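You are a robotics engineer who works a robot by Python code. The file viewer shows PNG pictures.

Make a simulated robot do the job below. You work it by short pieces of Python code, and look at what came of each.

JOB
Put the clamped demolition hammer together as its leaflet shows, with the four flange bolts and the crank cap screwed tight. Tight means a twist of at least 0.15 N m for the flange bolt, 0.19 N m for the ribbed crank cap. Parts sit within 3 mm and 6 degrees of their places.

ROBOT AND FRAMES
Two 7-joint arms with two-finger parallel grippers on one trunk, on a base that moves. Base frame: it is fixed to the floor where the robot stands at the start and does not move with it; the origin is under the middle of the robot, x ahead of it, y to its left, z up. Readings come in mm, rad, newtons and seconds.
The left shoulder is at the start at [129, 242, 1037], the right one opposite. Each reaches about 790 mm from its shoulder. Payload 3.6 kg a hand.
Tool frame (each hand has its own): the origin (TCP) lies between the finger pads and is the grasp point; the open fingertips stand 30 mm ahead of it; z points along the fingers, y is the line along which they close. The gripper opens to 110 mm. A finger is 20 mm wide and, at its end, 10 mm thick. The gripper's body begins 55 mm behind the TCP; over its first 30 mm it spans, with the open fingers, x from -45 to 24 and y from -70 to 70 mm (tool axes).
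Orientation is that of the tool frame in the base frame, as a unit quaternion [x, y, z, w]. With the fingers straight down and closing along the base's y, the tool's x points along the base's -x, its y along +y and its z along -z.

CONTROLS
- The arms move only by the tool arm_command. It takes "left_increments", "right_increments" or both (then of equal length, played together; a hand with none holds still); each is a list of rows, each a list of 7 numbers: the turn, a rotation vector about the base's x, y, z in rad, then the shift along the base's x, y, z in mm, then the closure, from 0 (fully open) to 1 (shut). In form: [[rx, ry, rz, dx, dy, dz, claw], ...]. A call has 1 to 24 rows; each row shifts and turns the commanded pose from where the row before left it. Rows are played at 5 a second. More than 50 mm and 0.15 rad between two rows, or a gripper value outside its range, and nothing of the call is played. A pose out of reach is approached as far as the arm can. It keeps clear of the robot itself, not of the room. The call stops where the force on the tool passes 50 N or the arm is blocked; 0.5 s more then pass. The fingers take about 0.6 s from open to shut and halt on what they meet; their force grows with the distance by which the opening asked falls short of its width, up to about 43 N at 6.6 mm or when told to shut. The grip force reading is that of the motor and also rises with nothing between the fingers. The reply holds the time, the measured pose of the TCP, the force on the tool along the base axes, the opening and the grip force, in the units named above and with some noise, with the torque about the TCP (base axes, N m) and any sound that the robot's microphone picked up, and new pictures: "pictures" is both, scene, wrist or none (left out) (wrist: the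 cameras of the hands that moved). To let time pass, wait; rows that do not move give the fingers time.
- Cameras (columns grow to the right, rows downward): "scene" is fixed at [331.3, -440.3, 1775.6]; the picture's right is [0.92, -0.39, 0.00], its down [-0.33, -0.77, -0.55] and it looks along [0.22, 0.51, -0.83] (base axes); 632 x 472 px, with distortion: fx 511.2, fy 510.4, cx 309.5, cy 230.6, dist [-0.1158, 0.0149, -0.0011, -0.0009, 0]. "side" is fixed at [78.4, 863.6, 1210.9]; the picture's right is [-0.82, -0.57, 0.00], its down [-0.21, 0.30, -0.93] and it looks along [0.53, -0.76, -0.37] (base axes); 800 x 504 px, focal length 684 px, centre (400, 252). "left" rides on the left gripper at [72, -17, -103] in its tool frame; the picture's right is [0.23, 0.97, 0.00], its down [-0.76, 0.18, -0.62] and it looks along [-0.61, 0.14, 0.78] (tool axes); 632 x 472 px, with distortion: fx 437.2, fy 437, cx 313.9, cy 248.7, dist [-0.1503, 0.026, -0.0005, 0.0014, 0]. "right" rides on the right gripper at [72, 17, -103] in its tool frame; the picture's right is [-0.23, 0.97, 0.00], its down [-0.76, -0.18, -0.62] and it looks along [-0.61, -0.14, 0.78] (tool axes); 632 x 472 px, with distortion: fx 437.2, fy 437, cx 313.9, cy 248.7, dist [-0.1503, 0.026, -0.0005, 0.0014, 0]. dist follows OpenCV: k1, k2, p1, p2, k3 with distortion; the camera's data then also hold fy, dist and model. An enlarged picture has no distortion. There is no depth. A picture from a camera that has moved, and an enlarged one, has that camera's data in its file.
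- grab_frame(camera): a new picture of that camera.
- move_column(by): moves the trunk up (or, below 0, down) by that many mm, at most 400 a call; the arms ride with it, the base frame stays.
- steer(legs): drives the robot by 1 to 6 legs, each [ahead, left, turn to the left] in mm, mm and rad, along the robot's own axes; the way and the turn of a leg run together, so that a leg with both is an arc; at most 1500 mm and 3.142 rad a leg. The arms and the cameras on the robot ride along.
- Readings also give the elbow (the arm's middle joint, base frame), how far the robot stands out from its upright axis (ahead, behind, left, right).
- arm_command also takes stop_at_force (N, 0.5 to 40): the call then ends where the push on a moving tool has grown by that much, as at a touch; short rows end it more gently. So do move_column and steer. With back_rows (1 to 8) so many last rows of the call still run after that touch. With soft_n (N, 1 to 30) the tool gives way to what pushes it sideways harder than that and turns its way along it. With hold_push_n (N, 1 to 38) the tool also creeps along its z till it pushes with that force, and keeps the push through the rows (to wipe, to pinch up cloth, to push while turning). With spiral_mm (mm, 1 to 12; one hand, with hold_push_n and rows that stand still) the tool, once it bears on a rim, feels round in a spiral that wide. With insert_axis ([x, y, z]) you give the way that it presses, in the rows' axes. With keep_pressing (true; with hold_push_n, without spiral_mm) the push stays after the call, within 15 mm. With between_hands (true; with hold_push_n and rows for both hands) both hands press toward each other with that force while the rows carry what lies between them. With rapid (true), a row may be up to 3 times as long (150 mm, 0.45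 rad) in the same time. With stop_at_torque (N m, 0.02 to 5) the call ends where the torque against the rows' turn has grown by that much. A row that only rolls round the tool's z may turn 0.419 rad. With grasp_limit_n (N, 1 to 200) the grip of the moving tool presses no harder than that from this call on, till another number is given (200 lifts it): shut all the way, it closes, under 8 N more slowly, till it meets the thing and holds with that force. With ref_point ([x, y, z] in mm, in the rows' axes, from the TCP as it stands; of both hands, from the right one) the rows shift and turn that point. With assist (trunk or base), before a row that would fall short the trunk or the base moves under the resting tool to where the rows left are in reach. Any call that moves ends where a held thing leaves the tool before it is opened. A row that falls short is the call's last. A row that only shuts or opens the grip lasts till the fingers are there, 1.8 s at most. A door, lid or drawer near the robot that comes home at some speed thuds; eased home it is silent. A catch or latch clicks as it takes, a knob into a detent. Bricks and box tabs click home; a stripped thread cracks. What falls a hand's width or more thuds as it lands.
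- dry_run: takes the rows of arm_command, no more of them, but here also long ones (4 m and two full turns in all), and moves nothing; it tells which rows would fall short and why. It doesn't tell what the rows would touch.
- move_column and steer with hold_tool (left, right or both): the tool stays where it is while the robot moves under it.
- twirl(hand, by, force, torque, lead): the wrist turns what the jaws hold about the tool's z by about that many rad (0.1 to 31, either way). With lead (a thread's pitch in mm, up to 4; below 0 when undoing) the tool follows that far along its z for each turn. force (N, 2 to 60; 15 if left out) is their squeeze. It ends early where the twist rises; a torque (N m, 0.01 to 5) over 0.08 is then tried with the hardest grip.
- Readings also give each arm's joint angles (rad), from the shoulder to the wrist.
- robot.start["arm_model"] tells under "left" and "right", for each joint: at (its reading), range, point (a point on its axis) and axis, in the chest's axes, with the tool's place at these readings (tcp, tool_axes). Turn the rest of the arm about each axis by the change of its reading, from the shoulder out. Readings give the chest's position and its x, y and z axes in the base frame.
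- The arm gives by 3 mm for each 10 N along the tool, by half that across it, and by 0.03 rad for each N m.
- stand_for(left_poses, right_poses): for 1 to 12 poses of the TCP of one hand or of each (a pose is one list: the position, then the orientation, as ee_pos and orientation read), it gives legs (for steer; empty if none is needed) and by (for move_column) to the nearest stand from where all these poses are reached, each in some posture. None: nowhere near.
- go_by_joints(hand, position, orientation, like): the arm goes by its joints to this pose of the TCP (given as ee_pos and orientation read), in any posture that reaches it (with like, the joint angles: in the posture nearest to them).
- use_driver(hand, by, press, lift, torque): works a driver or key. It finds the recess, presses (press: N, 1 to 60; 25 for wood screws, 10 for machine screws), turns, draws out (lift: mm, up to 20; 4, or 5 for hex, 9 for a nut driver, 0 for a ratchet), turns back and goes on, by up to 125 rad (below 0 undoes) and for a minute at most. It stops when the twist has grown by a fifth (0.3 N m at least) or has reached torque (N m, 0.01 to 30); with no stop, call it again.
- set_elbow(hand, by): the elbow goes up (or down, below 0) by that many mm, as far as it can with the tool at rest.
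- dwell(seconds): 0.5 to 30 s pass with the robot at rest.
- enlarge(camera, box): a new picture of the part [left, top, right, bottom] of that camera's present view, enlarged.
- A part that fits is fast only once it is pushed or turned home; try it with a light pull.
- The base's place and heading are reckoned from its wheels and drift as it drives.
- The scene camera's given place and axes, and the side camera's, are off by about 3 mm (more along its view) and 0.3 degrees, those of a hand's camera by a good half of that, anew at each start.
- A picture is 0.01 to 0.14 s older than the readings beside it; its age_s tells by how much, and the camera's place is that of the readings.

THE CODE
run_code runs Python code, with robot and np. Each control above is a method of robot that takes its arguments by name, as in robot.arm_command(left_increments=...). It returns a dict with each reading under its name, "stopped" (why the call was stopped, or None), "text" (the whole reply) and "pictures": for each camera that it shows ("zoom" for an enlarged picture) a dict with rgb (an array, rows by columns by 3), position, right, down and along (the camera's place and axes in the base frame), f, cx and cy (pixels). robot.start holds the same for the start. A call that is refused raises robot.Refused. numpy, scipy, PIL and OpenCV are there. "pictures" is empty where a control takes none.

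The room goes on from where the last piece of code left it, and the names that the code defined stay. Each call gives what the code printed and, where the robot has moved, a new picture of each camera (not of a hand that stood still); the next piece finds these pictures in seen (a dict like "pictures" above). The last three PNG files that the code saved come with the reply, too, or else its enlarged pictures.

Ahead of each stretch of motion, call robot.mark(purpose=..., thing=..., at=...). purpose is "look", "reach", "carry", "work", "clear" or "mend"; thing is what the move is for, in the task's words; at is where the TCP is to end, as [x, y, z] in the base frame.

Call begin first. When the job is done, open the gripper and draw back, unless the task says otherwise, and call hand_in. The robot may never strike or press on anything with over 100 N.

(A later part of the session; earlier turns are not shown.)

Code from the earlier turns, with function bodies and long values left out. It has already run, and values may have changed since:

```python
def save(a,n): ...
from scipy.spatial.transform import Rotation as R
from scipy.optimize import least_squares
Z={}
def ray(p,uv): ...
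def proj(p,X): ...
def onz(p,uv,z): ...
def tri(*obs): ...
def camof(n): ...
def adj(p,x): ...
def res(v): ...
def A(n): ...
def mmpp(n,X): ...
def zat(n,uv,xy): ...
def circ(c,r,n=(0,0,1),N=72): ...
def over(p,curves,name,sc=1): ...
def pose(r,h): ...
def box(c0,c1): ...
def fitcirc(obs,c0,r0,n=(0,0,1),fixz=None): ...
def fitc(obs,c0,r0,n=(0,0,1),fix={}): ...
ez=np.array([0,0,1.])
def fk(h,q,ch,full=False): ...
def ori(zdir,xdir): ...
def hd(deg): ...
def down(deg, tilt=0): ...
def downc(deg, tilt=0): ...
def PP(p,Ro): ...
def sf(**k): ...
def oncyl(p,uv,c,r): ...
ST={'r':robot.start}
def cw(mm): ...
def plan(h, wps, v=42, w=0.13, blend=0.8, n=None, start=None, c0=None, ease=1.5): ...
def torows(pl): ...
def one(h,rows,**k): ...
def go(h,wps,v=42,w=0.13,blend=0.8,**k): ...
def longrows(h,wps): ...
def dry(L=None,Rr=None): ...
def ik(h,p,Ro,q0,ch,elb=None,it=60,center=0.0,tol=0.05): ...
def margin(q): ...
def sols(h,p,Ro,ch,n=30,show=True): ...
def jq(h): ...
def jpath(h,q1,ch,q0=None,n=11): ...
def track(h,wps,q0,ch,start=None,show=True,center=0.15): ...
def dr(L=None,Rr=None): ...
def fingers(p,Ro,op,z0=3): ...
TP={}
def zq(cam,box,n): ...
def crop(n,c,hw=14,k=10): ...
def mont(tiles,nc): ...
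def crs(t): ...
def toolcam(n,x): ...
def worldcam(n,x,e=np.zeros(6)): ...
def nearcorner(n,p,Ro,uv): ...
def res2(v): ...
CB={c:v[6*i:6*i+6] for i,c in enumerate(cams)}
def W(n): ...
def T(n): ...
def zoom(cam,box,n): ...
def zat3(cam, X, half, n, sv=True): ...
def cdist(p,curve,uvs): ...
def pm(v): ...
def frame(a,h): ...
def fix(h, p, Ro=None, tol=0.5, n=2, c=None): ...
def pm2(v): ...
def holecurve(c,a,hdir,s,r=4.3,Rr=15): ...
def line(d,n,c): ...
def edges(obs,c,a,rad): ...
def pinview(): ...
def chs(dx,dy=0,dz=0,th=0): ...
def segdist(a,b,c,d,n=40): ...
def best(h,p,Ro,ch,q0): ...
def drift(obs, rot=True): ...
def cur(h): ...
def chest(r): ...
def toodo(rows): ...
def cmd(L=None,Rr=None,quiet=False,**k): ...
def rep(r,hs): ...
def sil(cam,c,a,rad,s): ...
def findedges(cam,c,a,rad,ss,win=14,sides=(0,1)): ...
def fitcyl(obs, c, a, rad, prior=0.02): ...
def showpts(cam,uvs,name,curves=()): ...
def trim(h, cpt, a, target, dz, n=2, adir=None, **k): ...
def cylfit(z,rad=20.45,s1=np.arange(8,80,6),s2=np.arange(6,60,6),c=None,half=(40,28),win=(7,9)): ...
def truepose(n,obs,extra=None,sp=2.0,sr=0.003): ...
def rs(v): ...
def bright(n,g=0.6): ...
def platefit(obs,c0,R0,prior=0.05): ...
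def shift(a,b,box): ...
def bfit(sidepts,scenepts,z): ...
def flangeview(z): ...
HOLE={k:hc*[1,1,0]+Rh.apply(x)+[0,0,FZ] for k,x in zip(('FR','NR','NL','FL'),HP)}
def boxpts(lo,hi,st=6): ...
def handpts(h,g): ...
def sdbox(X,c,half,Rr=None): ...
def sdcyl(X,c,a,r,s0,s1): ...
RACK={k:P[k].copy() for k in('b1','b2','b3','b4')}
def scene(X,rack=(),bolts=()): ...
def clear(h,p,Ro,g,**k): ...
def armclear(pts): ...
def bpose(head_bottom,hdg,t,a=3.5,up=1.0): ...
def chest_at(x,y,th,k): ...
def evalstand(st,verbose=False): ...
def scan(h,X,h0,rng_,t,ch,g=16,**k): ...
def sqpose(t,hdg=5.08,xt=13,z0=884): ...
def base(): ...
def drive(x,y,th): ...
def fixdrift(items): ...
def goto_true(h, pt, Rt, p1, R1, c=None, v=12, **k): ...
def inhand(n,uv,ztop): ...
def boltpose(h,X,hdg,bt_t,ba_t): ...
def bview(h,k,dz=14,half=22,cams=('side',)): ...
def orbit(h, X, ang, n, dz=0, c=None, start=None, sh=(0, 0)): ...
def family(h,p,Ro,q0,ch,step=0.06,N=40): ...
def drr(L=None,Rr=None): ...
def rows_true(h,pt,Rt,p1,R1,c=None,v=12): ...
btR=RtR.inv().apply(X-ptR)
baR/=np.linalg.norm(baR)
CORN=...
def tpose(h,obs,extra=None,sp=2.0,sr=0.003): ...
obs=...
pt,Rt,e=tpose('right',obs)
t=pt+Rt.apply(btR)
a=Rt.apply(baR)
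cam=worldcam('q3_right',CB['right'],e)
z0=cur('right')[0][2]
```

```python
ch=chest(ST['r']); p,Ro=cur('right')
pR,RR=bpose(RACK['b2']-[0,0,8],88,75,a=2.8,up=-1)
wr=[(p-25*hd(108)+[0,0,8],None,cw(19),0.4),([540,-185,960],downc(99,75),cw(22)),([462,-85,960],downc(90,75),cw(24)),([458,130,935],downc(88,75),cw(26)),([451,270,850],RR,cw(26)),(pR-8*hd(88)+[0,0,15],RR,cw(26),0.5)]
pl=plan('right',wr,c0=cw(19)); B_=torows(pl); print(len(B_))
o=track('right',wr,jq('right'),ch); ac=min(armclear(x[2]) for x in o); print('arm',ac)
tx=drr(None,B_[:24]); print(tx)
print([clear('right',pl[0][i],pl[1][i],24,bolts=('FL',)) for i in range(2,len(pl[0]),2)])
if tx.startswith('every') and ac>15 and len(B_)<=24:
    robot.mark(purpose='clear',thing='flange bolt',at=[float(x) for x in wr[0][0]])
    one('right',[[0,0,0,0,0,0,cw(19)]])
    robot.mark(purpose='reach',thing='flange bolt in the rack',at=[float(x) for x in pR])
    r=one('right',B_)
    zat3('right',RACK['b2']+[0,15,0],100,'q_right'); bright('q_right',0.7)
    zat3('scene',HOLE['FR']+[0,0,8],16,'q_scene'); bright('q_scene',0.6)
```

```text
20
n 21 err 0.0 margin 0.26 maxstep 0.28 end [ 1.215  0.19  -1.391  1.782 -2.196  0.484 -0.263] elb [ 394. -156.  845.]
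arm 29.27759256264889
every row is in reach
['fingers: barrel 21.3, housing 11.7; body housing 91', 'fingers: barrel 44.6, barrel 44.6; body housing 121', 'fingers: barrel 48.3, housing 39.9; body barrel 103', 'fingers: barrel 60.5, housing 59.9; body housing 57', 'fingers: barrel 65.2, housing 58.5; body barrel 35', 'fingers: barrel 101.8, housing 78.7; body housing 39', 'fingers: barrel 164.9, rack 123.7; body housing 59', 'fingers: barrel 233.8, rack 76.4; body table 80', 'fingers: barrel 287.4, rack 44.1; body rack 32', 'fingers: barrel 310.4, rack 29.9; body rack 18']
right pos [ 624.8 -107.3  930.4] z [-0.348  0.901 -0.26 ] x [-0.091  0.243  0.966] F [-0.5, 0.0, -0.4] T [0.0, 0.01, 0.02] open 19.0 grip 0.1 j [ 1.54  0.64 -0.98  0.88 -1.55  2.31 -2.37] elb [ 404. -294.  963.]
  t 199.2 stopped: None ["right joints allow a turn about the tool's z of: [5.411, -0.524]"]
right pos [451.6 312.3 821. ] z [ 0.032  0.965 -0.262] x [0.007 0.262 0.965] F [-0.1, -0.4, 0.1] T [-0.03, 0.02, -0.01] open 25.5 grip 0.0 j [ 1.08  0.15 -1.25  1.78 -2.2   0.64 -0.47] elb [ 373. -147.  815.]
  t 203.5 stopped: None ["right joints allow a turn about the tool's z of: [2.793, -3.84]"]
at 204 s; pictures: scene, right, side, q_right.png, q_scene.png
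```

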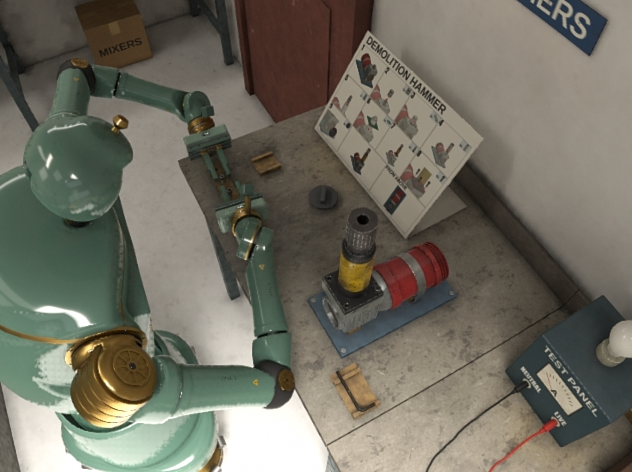

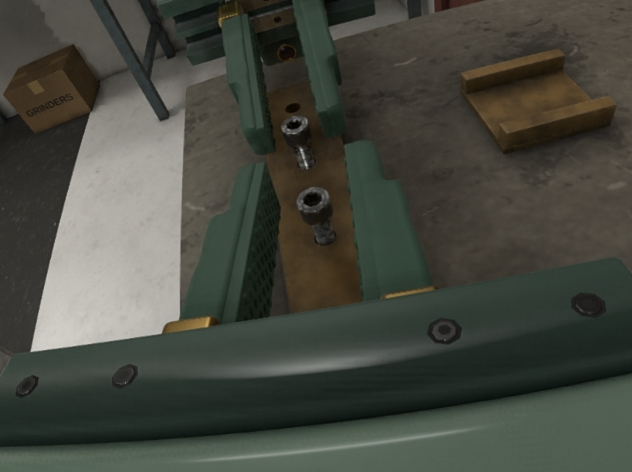

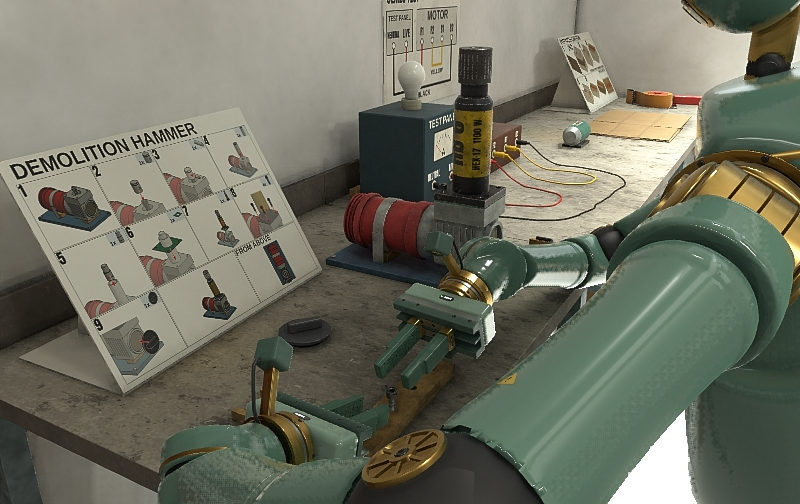

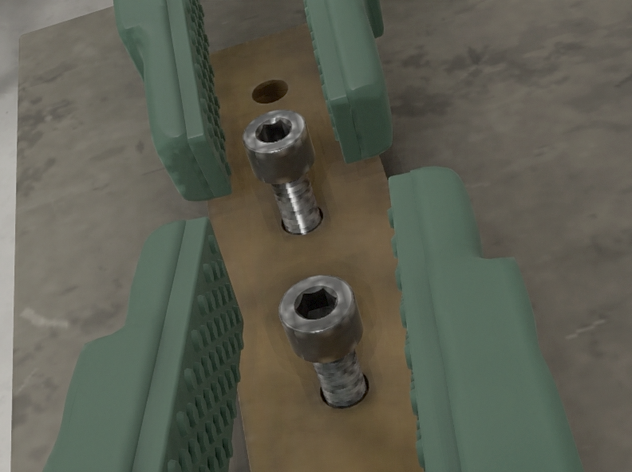

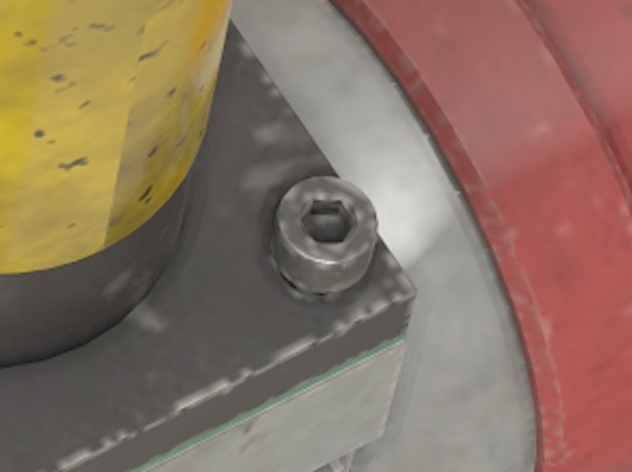

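```python
HZ=lambda k: RACK[k]*[1,1,0]+[0,0,775]
ptR,RtR,camR=truepose('q_right',[((316.5,304),RACK['b2']),((273,132),RACK['b3']),((344,388),HZ('b2')),((269.5,92),HZ('b4'))])
print(ptR,pR-ptR,(RR*RtR.inv()).as_rotvec())
r=one('right',rows_true('right',ptR,RtR,pR,RR,cw(21)))
zat3('right',RACK['b2']+[0,15,0],100,'q_right'); bright('q_right',0.7)
```

```text
pose error [ 1.668 -2.083  1.037] [0. 0. 0.] res [-0.4  0.   0.8 -0.7  0.4  0.4 -0.7  0.3]
[453.27  310.172 822.037] [ -2.403   9.181 -14.713] [ 0.003  0.001 -0.002]
right pos [449.3 320.6 807.8] z [ 0.032  0.965 -0.262] x [0.007 0.262 0.965] F [-0.4, -0.2, 0.6] T [0.01, -0.01, -0.02] open 21.7 grip 0.1 j [ 1.07  0.13 -1.27  1.73 -2.19  0.6  -0.48] elb [ 371. -143.  812.]
  t 204.5 stopped: None ["right joints allow a turn about the tool's z of: [2.618, -3.84]"]
at 205 s; pictures: scene, right, side, q_right.png
```

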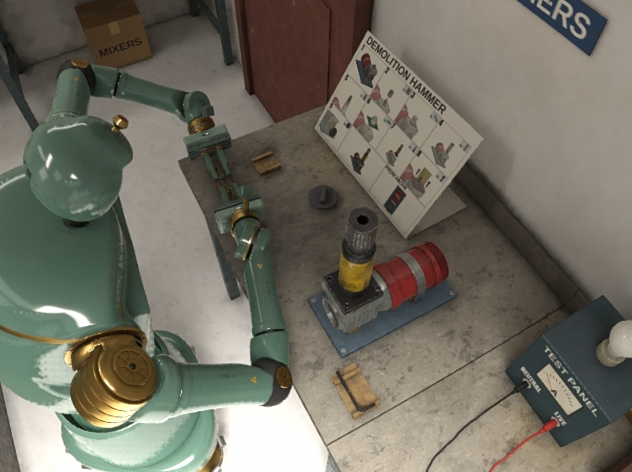

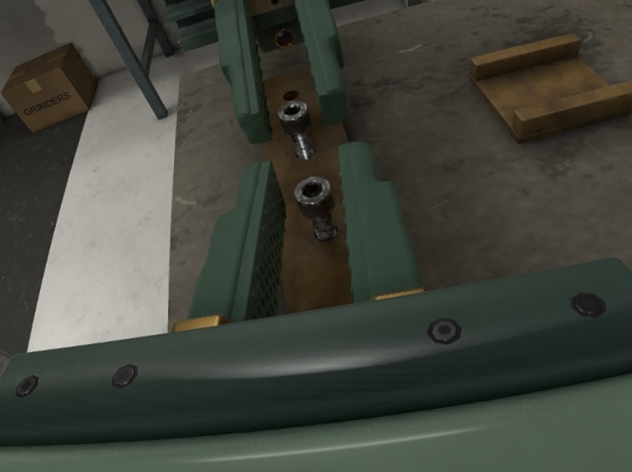

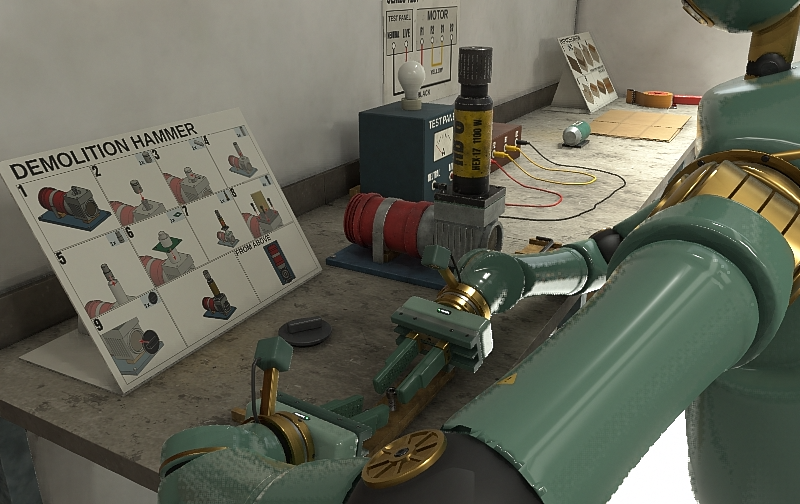

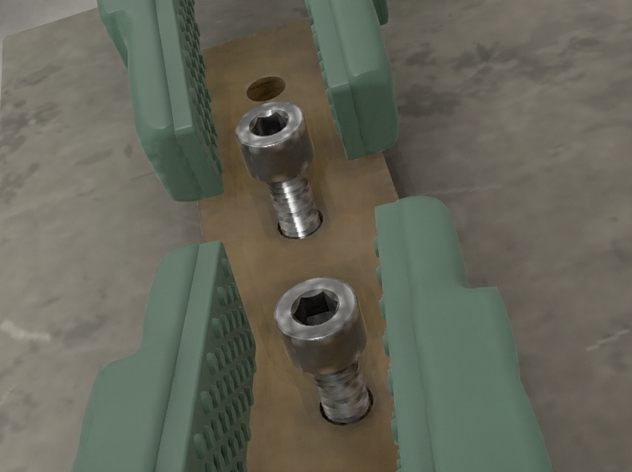

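```python
ptR,RtR,camR=truepose('q_right',[((315.5,308),RACK['b2']),((270,124),RACK['b3']),((346,404),HZ('b2')),((266,89),HZ('b4'))])
dR=pR-ptR; print(dR,RtR.inv().apply(RACK['b2']-ptR))
dL=np.array([-0.9,-0.3,-0.6])
r=cmd(L=[[0,0,0,*map(float,dL),cw(18)],[0,0,0,0,0,0,1.0]],Rr=[[0,0,0,*map(float,dR*0.8),cw(18)],[0,0,0,0,0,0,1.0]])
zat3('right',RACK['b2']+[0,15,0],100,'q_right'); bright('q_right',0.7)
zat3('left',RACK['b3']-[0,15,0],100,'q_left'); bright('q_left',0.7)
```

```text
pose error [ 1.701 -1.266 -0.026] [ 0.001 -0.     0.002] res [-0.   0.5 -0.2 -0.4  0.6 -0.3 -0.4  0.2]
[-0.11   0.042 -0.45 ] [-2.4   -0.041 25.125]
left pos [445.8 414.3 806.7] z [ 0.027 -0.964 -0.263] x [ 0.008 -0.263  0.965] F [0.0, -0.5, -0.4] T [0.02, -0.03, 0.02] open 11.9 grip 43.3 j [ 0.8   1.46 -0.98  1.82 -0.67  1.28 -2.3 ] elb [183. 662. 989.]
right pos [449.1 319.9 806.6] z [ 0.027  0.968 -0.251] x [0.006 0.251 0.968] F [-0.6, -0.4, 2.6] T [0.04, 0.07, -0.01] open 12.0 grip 43.1 j [ 1.07  0.13 -1.27  1.74 -2.18  0.58 -0.48] elb [ 371. -140.  812.]
  t 205.2 stopped: None ["left joints allow a turn about the tool's z of: [0.698, -5.236]", "right joints allow a turn about the tool's z of: [2.618, -3.84]"]
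at 205 s; pictures: scene, right, left, side, q_right.png, q_left.png
```

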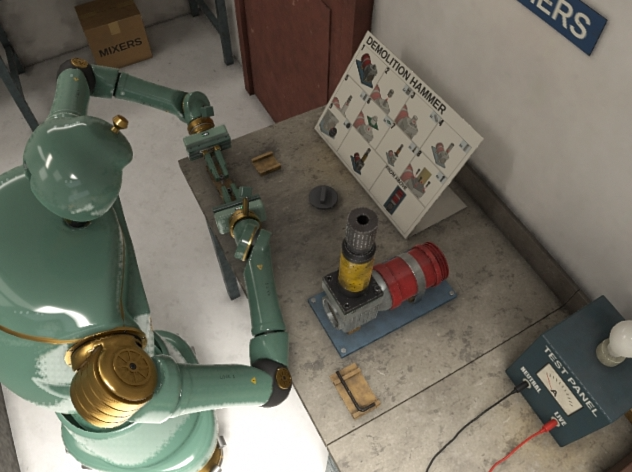

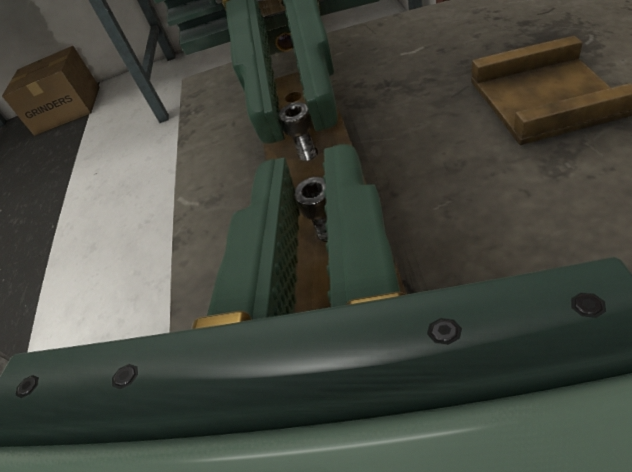

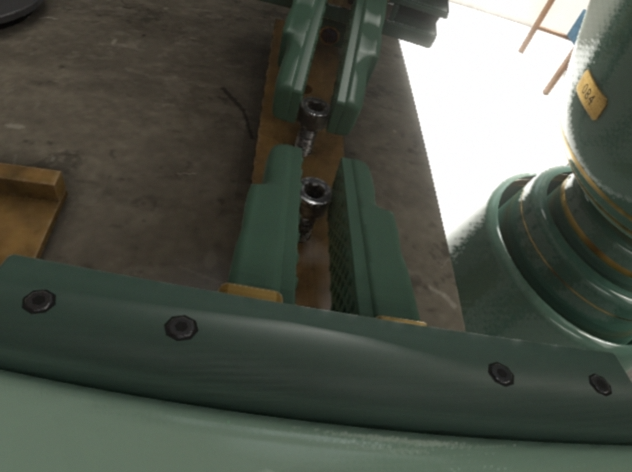

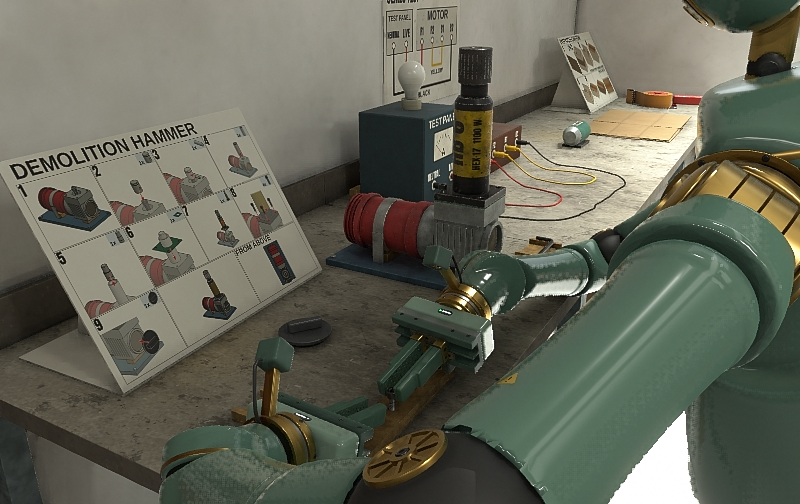

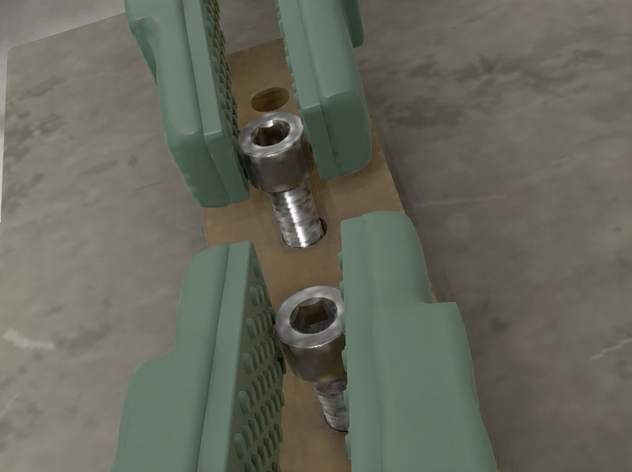

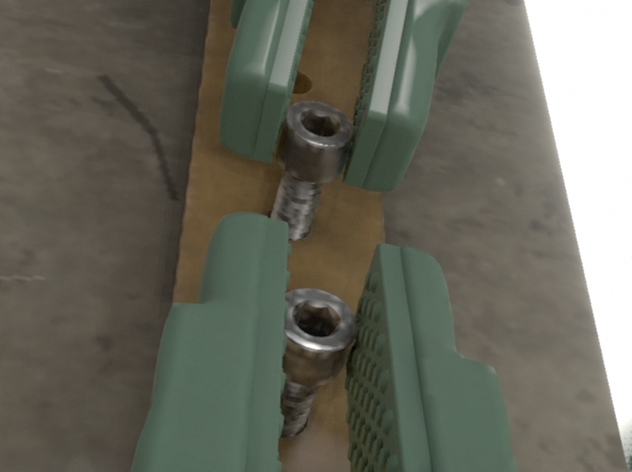

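```python
ptR,RtR,camR=truepose('q_right',[((271,134),RACK['b3']),((302,233),HZ('b3')),((270,99),HZ('b4'))])
X=onz(camR,(315,317),798.9); btR=RtR.inv().apply(X-ptR); o,d=ray(T('q_right'),(315,317)); print(btR,o-d*o[1]/d[1]); btR[1]=0
baR=RtR.inv().apply(-ez); baR[1]=0; baR/=np.linalg.norm(baR)
ptL,RtL,camL=truepose('q_left',[((319,124),RACK['b2'])])
X=onz(camL,(317.5,320),798.9); btL=RtL.inv().apply(X-ptL); o,d=ray(T('q_left'),(317.5,320)); print(btL,o-d*o[1]/d[1]); btL[1]=0
baL=RtL.inv().apply(-ez); baL[1]=0; baL/=np.linalg.norm(baL); print(baR,baL)
ch=chest(ST['r']); p,Ro=cur('right'); pl_,Rl_=cur('left')
hR,hL=68,-69
piR,RiR=boltpose('right',HOLE['NR']+[0,0,40],hR,btR,baR); print(piR,clear('right',piR,RiR,13))
piL,RiL=boltpose('left',HOLE['NL']+[0,0,40],hL,btL,baL); print(piL,clear('left',piL,RiL,13))
wr=[(p+[0,0,22],None,1.0,0.3),(p+[0,-25,60],None,1.0,0.7),([460,120,945],downc(88,75),1.0),([466,-90,966],downc(84,75),1.0),(piR-42*hd(50)+[0,0,8],RiR,1.0,0.8),(piR-4*hd(hR),RiR,1.0,0.3)]
wl=[(pl_+[0,0,22],None,1.0,0.3),(pl_+[2,-5,60],None,1.0,0.55),([495,240,945],downc(-80,75),1.0,0.8),(piL-45*hd(hL)+[0,0,8],RiL,1.0,0.8),(piL-4*hd(hL),RiL,1.0,0.3)]
for h,w in(('right',wr),('left',wl)):
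    o=track(h,w,jq(h),ch); print('arm',min(armclear(x[2]) for x in o),max(x[0][3] for x in o))
PR=plan('right',wr); PL=plan('left',wl); A_=torows(PL); B_=torows(PR); print(len(A_),len(B_)); print(drr(A_,B_))
from scipy.spatial.distance import cdist
HL=np.vstack(handpts('left',13)); HR=np.vstack(handpts('right',13))
print([int(cdist(PL[0][min(i,len(A_))]+PL[1][min(i,len(A_))].apply(HL),PR[0][min(i,len(B_))]+PR[1][min(i,len(B_))].apply(HR)).min()) for i in range(max(len(A_),len(B_))+1)])
print([clear('right',PR[0][i],PR[1][i],13,bolts=('FL','FR')) for i in range(6,len(PR[0]),2)])
print([clear('left',PL[0][i],PL[1][i],13,bolts=('FL','FR')) for i in range(10,len(PL[0]),2)])
```

```text
pose error [1.8   0.699 0.298] [-0.001  0.001  0.003] res [ 0.7 -0.7  0.5 -0.  -1.3  0.9]
[-2.006  0.149 24.016] [-2.628  0.    25.083]
pose error [ 1.568 -0.555  0.642] [-0. -0.  0.] res [-0.1 -0.1]
[-2.166  0.412 24.177] [-0.446  0.    21.213]
[-0.968  0.     0.252] [-0.965  0.     0.263]
[ 543.654 -113.548  956.098] fingers: barrel 6.0, barrel 6.0; body housing 76
[538.161  -5.381 956.542] fingers: barrel 3.4, barrel 3.4; body housing 78
n 22 err 0.0 margin 0.24 maxstep 0.19 end [ 0.936  1.323 -0.599  2.031 -0.947  0.817 -1.254] elb [ 219. -423.  973.]
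arm 11.543177247990812 2.2702966734548795
n 21 err 0.0 margin 0.27 maxstep 0.34 end [ 1.465  0.36  -1.214  1.991 -2.557  0.778  0.28 ] elb [427. 443. 921.]
arm 59.03012112230732 2.238382517791035
20 21
every row is in reach
[30, 30, 30, 35, 45, 53, 60, 68, 74, 82, 91, 98, 106, 113, 118, 110, 98, 93, 78, 58, 47, 45]
['fingers: barrel 225.0, rack 103.6; body table 107', 'fingers: barrel 158.4, housing 132.5; body housing 55', 'fingers: barrel 98.6, housing 80.6; body barrel 44', 'fingers: barrel 70.4, housing 63.7; body barrel 35', 'fingers: barrel 63.9, housing 63.8; body housing 68', 'fingers: barrel 43.5, barrel 43.5; body housing 104', 'fingers: barrel 34.6, barrel 34.6; body housing 105', 'fingers: barrel 13.5, barrel 13.5; body housing 83']
['fingers: barrel 241.4, rack 153.1; body rack 140', 'fingers: barrel 176.3, housing 162.6; body rack 148', 'fingers: barrel 110.5, housing 99.0; body rack 165', 'fingers: barrel 50.4, housing 49.2; body housing 125', 'fingers: barrel 22.4, barrel 22.4; body housing 97', 'fingers: barrel 7.4, barrel 7.4; body housing 81']
at 205 s; pictures: scene, side
```

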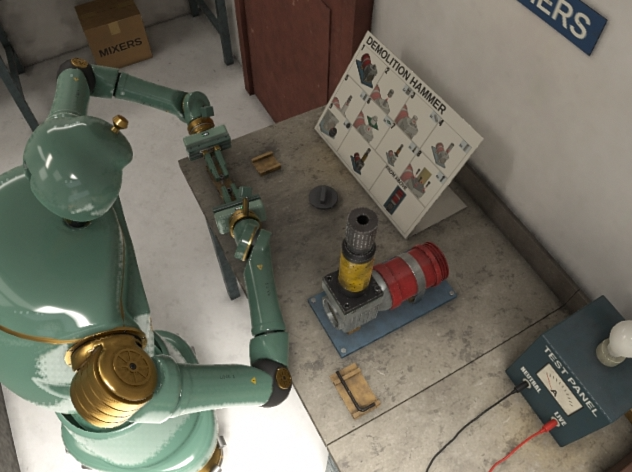

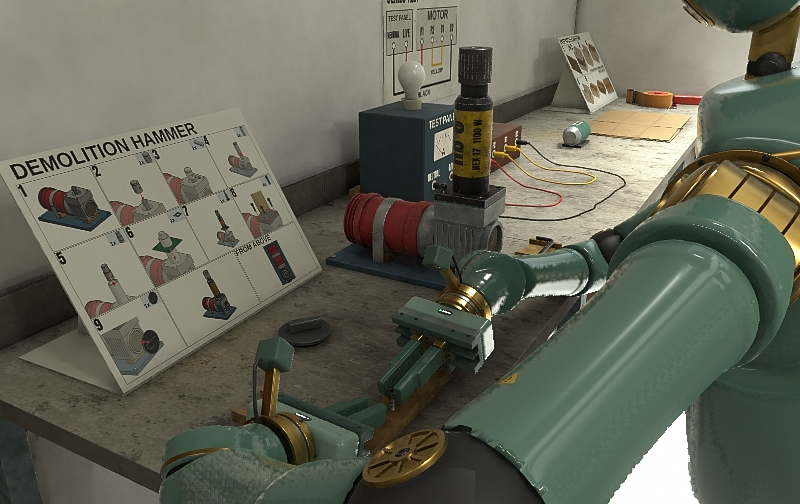

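```python
btR=np.array([-2.4,0,24.8]); btL=np.array([-2.3,0,24.5])
hL=-66
piR,RiR=boltpose('right',HOLE['NR']+[0,0,40],hR,btR,baR); piL,RiL=boltpose('left',HOLE['NL']+[0,0,40],hL,btL,baL); print(piL,clear('left',piL,RiL,13))
wr=[(p+[0,0,22],None,1.0,0.3),(p+[-2,-25,62],None,1.0,0.7),([450,130,945],downc(85,75),1.0),([464,-90,966],downc(82,75),1.0),(piR-42*hd(50)+[0,0,8],RiR,1.0,0.8),(piR-4*hd(hR),RiR,1.0,0.3)]
wl=[(pl_+[0,0,22],None,1.0,0.3),(pl_+[2,-5,60],None,1.0,0.55),([495,240,945],downc(-80,75),1.0,0.8),(piL-45*hd(-75)+[0,0,8],RiL,1.0,0.8),(piL-4*hd(hL),RiL,1.0,0.3)]
acs=[]
for h,w in(('right',wr),('left',wl)):
    o=track(h,w,jq(h),ch); acs.append(min(armclear(x[2]) for x in o)); print('arm',acs[-1],max(x[0][3] for x in o))
PR=plan('right',wr); PL=plan('left',wl); A_=torows(PL); B_=torows(PR); print(len(A_),len(B_)); tx=drr(A_+[[0,0,0,1.6,-3.6,-27,1.0]],B_); print(tx)
if tx.startswith('every') and min(acs)>15:
    robot.mark(purpose='carry',thing='flange bolts',at=[float(x) for x in piR-[0,0,27]])
    r=cmd(L=A_,Rr=B_)
    zat3('right',HOLE['NR']+[12,12,15],100,'q_right'); bright('q_right',0.6)
    zat3('left',HOLE['NL']+[12,-12,15],100,'q_left'); bright('q_left',0.6)
    zat3('side',HOLE['NL']+[0,0,14],22,'q_side'); bright('q_side',0.7)
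```

```text
[536.948  -5.585 956.756] fingers: barrel 4.5, barrel 4.5; body housing 78
n 21 err 0.0 margin 0.18 maxstep 0.23 end [ 0.922  1.32  -0.58   2.031 -0.955  0.823 -1.25 ] elb [ 219. -423.  972.]
arm 11.543177247990812 2.3311048624501542
n 21 err 0.0 margin 0.18 maxstep 0.35 end [ 1.427  0.338 -1.184  2.02  -2.681  0.865  0.322] elb [425. 436. 910.]
arm 59.03012112230732 2.2466249753484684
20 20
every row is in reach
at 205 s; pictures: scene, side
```

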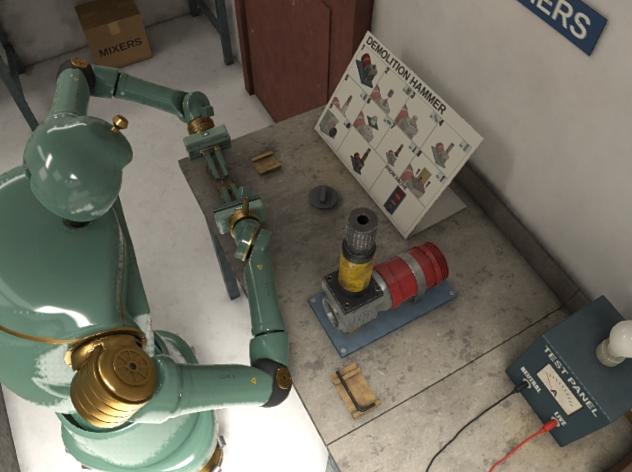

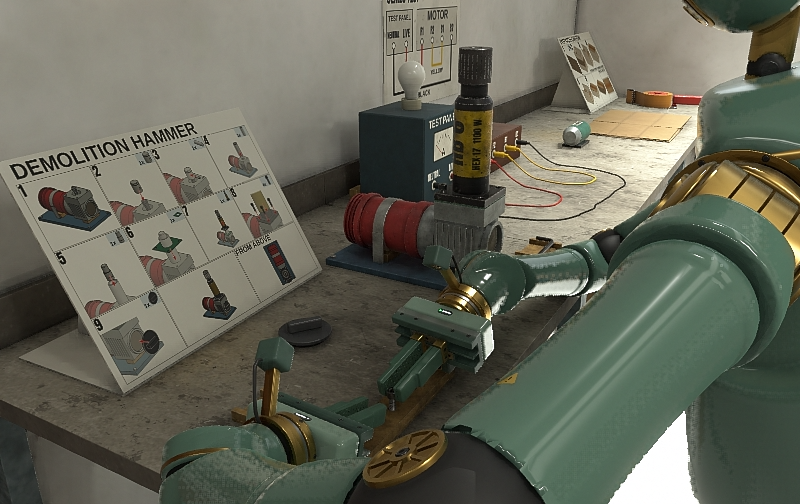

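```python
o=track('right',wr,jq('right'),ch); ac=[int(armclear(x[2])) for x in o]; print(ac)
if min(ac[3:])>=15:
    robot.mark(purpose='carry',thing='flange bolts',at=[float(x) for x in piR-[0,0,27]])
    r=cmd(L=A_,Rr=B_)
    zat3('right',HOLE['NR']+[12,12,15],100,'q_right'); bright('q_right',0.6)
    zat3('left',HOLE['NL']+[12,-12,15],100,'q_left'); bright('q_left',0.6)
    zat3('side',HOLE['NL']+[0,0,14],22,'q_side'); bright('q_side',0.7)
```

```text
n 21 err 0.0 margin 0.18 maxstep 0.23 end [ 0.922  1.32  -0.58   2.031 -0.955  0.823 -1.25 ] elb [ 219. -423.  972.]
[11, 12, 14, 18, 26, 36, 50, 63, 67, 67, 76, 95, 121, 149, 174, 189, 198, 193, 181, 171, 167]
left pos [534.6  -4.1 957.2] z [ 0.392 -0.883 -0.26 ] x [ 0.108 -0.237  0.966] F [-0.6, 0.3, -0.7] T [-0.04, -0.01, 0.01] open 11.9 grip 43.3 j [ 1.47  0.35 -1.23  2.02 -2.7   0.84  0.39] elb [428. 438. 921.]
right pos [ 542.  -116.5  958.7] z [ 0.369  0.893 -0.257] x [0.098 0.238 0.966] F [-0.1, -0.6, 0.7] T [0.02, 0.02, 0.0] open 12.0 grip 42.9 j [ 0.8   1.26 -0.41  2.04 -1.09  0.88 -1.17] elb [ 225. -421.  953.]
  t 209.7 stopped: None ["left joints allow a turn about the tool's z of: [4.014, -3.491]", "right joints allow a turn about the tool's z of: [4.363, -1.92]"]
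at 210 s; pictures: scene, right, left, side, q_right.png, q_left.png, q_side.png
```

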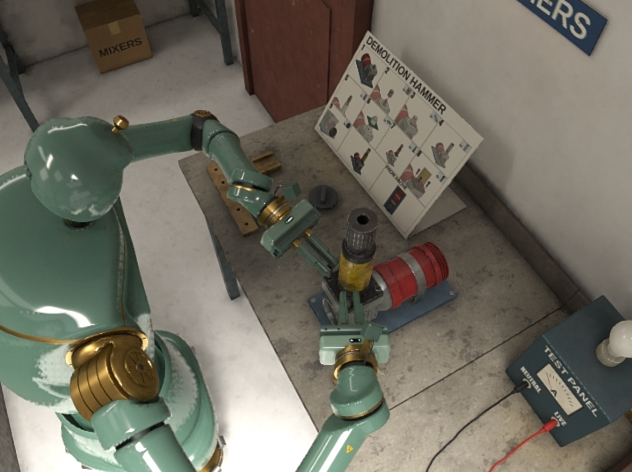

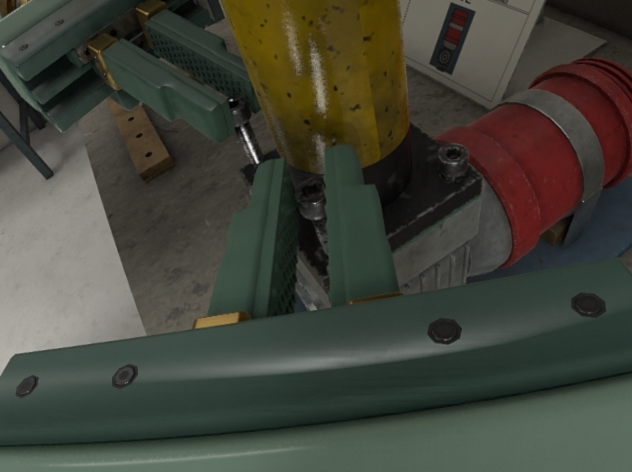

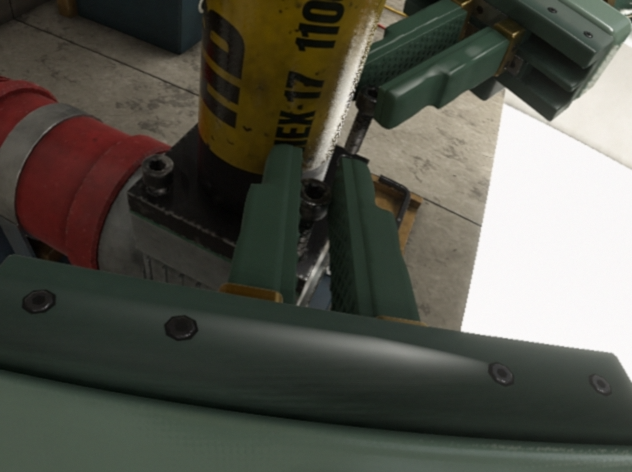

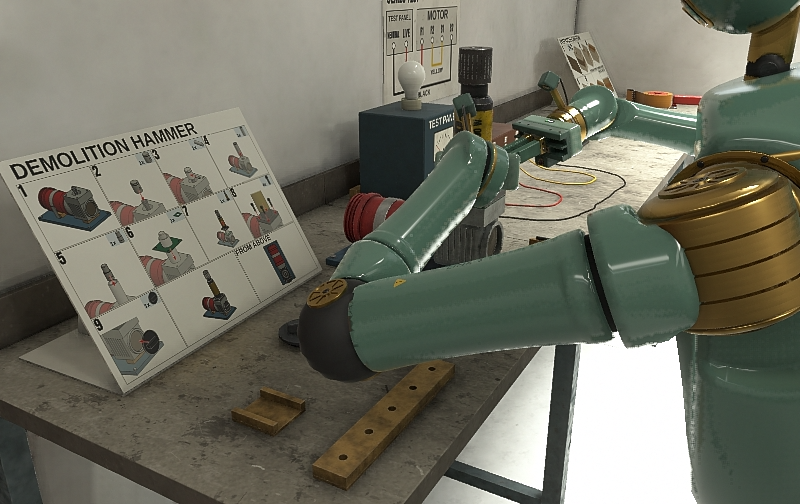

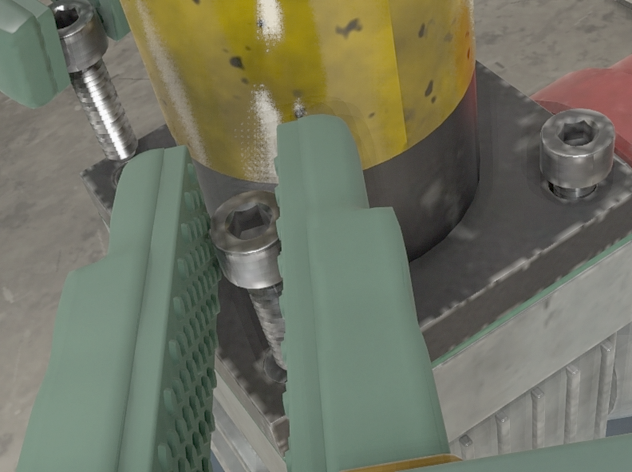

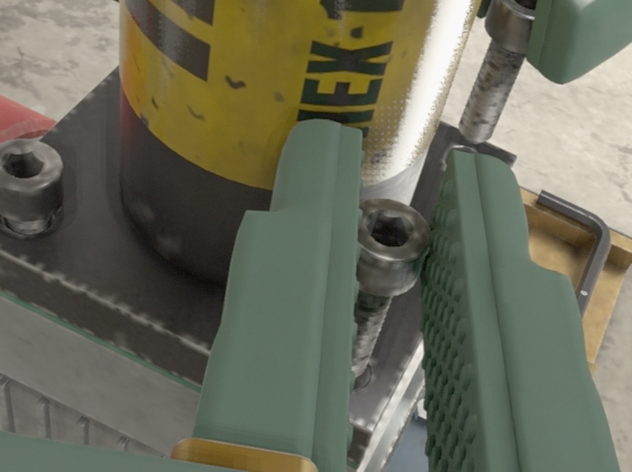

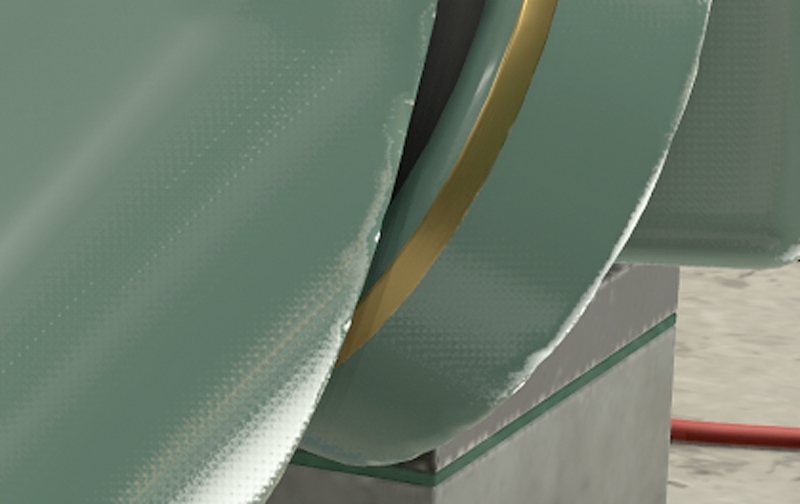

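```python
def pair(n1,n2,out,g=0.6):
    im=np.hstack([Z[n1]['rgb'],Z[n2]['rgb']]); save(np.clip(255*(im/255.)**g,0,255).astype(np.uint8),out+'.png')
def nearviews():
    zat3('right',HOLE['FR']+[3,-3,6],34,'q1_right',sv=False); zat3('right',HOLE['NL']+[0,0,14],42,'q2_right',sv=False)
    zat3('left',HOLE['FL']+[3,3,6],34,'q1_left',sv=False); zat3('left',HOLE['NR']+[0,0,14],42,'q2_left',sv=False)
    pair('q1_right','q2_right','pr_right'); pair('q1_left','q2_left','pr_left')
nearviews()
zat3('scene',(HOLE['NL']+HOLE['NR'])/2+[0,0,20],26,'q_scene'); bright('q_scene',0.6)
```

```text
at 210 s; pictures: pr_right.png, pr_left.png, q_scene.png
```

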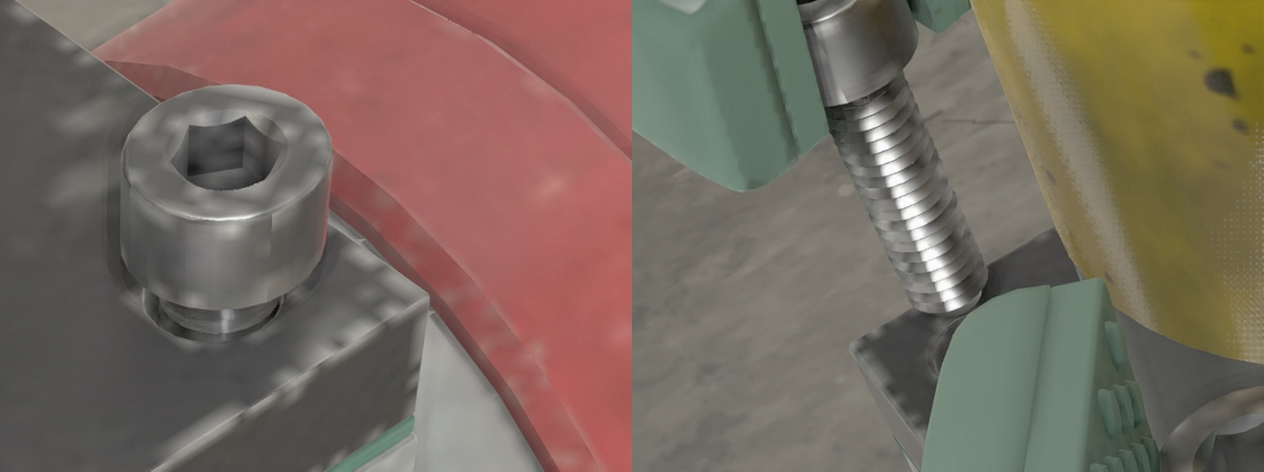

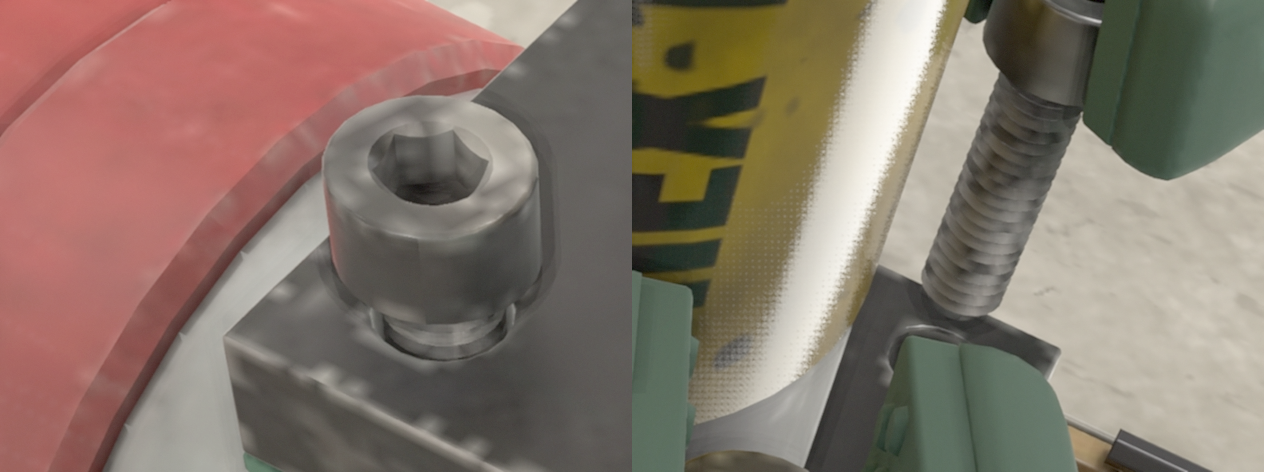

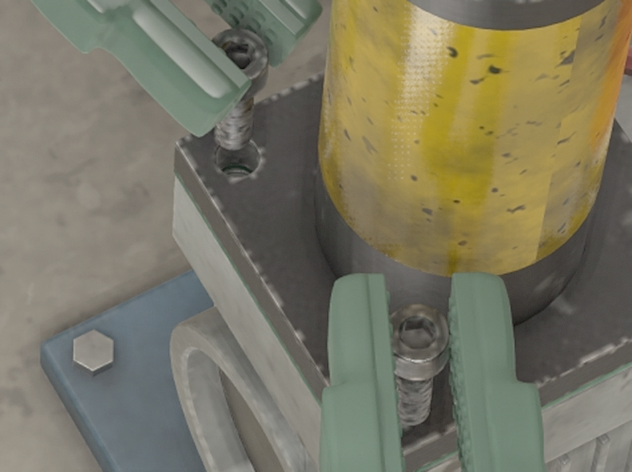

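```python
def jointfit(oR,oL,eR_on_L,eL_on_R,sc=None):
    _,pr,Rr_=TP['q1_right']; _,pl,Rl=TP['q1_left']
    def st(e):
        PRr=pr+e[:3]; RRr=R.from_rotvec(e[3:6])*Rr_; PLl=pl+e[6:9]; RLl=R.from_rotvec(e[9:])*Rl
        return PRr+RRr.apply(btR),RRr.apply(baR),PLl+RLl.apply(btL),RLl.apply(baL)
    def rs(e):
        tR,aR,tL,aL=st(e); r=[]
        for h,obs,ee in(('right',oR,e[:6]),('left',oL,e[6:])):
            for n,uv,X in obs:
                cam=worldcam(n,CB[h],ee); r+=list((proj(cam,X)-uv)/(cam['f']/437/2.5))
        cam=worldcam('q2_right',CB['right'],e[:6]); r+=[x/2.5 for x in edges([(cam,eR_on_L)],tL,aL,4.0)]
        cam=worldcam('q2_left',CB['left'],e[6:]); r+=[x/2.5 for x in edges([(cam,eL_on_R)],tR,aR,4.0)]
        if sc:
            cs=W('q_scene'); d=np.array(sc[2])-proj(cs,HOLE['NL']); r+=list((proj(cs,tL)+d-sc[0])/2)+list((proj(cs,tR)+d-sc[1])/2)
        return np.r_[r,e[:3]/2,e[3:6]/.003,e[6:9]/2,e[9:]/.003]
    s=least_squares(rs,np.zeros(12),x_scale=[1,1,1,.003,.003,.003]*2); print(s.x.round(3),s.fun[:-12].round(1))
    tR,aR,tL,aL=st(s.x); oR_=tR+35*aR-HOLE['NR']; oL_=tL+35*aL-HOLE['NL']; print('right tip',oR_,aR,'left tip',oL_,aL); return oR_,oL_
oR_,oL_=jointfit([('q1_right',(228,152),HOLE['FR']+[0,0,13.1]),('q1_right',(429,295),CORN['FR']),('q2_right',(217,347),CORN['NL'])],
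 [('q1_left',(430,165),HOLE['FL']+[0,0,13.1]),('q1_left',(223,337),CORN['FL']),('q2_left',(429,351),CORN['NR'])],
 [(204,140),(274,80),(274,293),(355,265)],[(365,82),(446,120),(290,278),(371,297)],sc=[(239,50),(420,330),(237,160)])
```

```text
[ 1.856 -0.74  -1.09  -0.003  0.001  0.002  2.391  1.213 -0.034 -0.001  0.002  0.001] [-2.4 -0.4  2.3  1.  -0.4  0.5  1.7  1.   0.1 -0.5 -1.5 -0.6 -0.7 -1.2 -0.7  0.3 -1.3 -0.2  0.  -1.5 -0.6  2.8 -1.7  2.2]
right tip [ 0.402 -3.45   5.736] [-0.003 -0.008 -1.   ] left tip [-0.118  2.491  5.481] [-0.003 -0.005 -1.   ]
at 210 s; pictures: none, as the robot has not moved
```

```python
r=cmd(L=line([0.1,-2.4,-3.3],3,1.0),Rr=line([-0.4,3.3,-3.5],3,1.0))
nearviews()
zat3('scene',(HOLE['NL']+HOLE['NR'])/2+[0,0,20],26,'q_scene'); bright('q_scene',0.6)
```

```text
left pos [535.7  -5.3 953.2] z [ 0.393 -0.881 -0.262] x [ 0.108 -0.239  0.965] F [0.0, 0.8, -0.9] T [-0.01, -0.04, 0.0] open 11.9 grip 43.1 j [ 1.46  0.34 -1.23  2.02 -2.7   0.83  0.39] elb [427. 435. 917.]
right pos [ 542.4 -113.7  954.2] z [ 0.369  0.893 -0.257] x [0.098 0.238 0.966] F [-0.1, 0.2, 0.1] T [-0.04, 0.03, 0.0] open 12.0 grip 43.1 j [ 0.8   1.26 -0.42  2.05 -1.09  0.87 -1.16] elb [ 226. -420.  951.]
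  t 210.5 stopped: None ["left joints allow a turn about the tool's z of: [3.84, -3.491]", "right joints allow a turn about the tool's z of: [4.363, -1.92]"]
at 211 s; pictures: scene, right, left, side, pr_right.png, pr_left.png, q_scene.png
```

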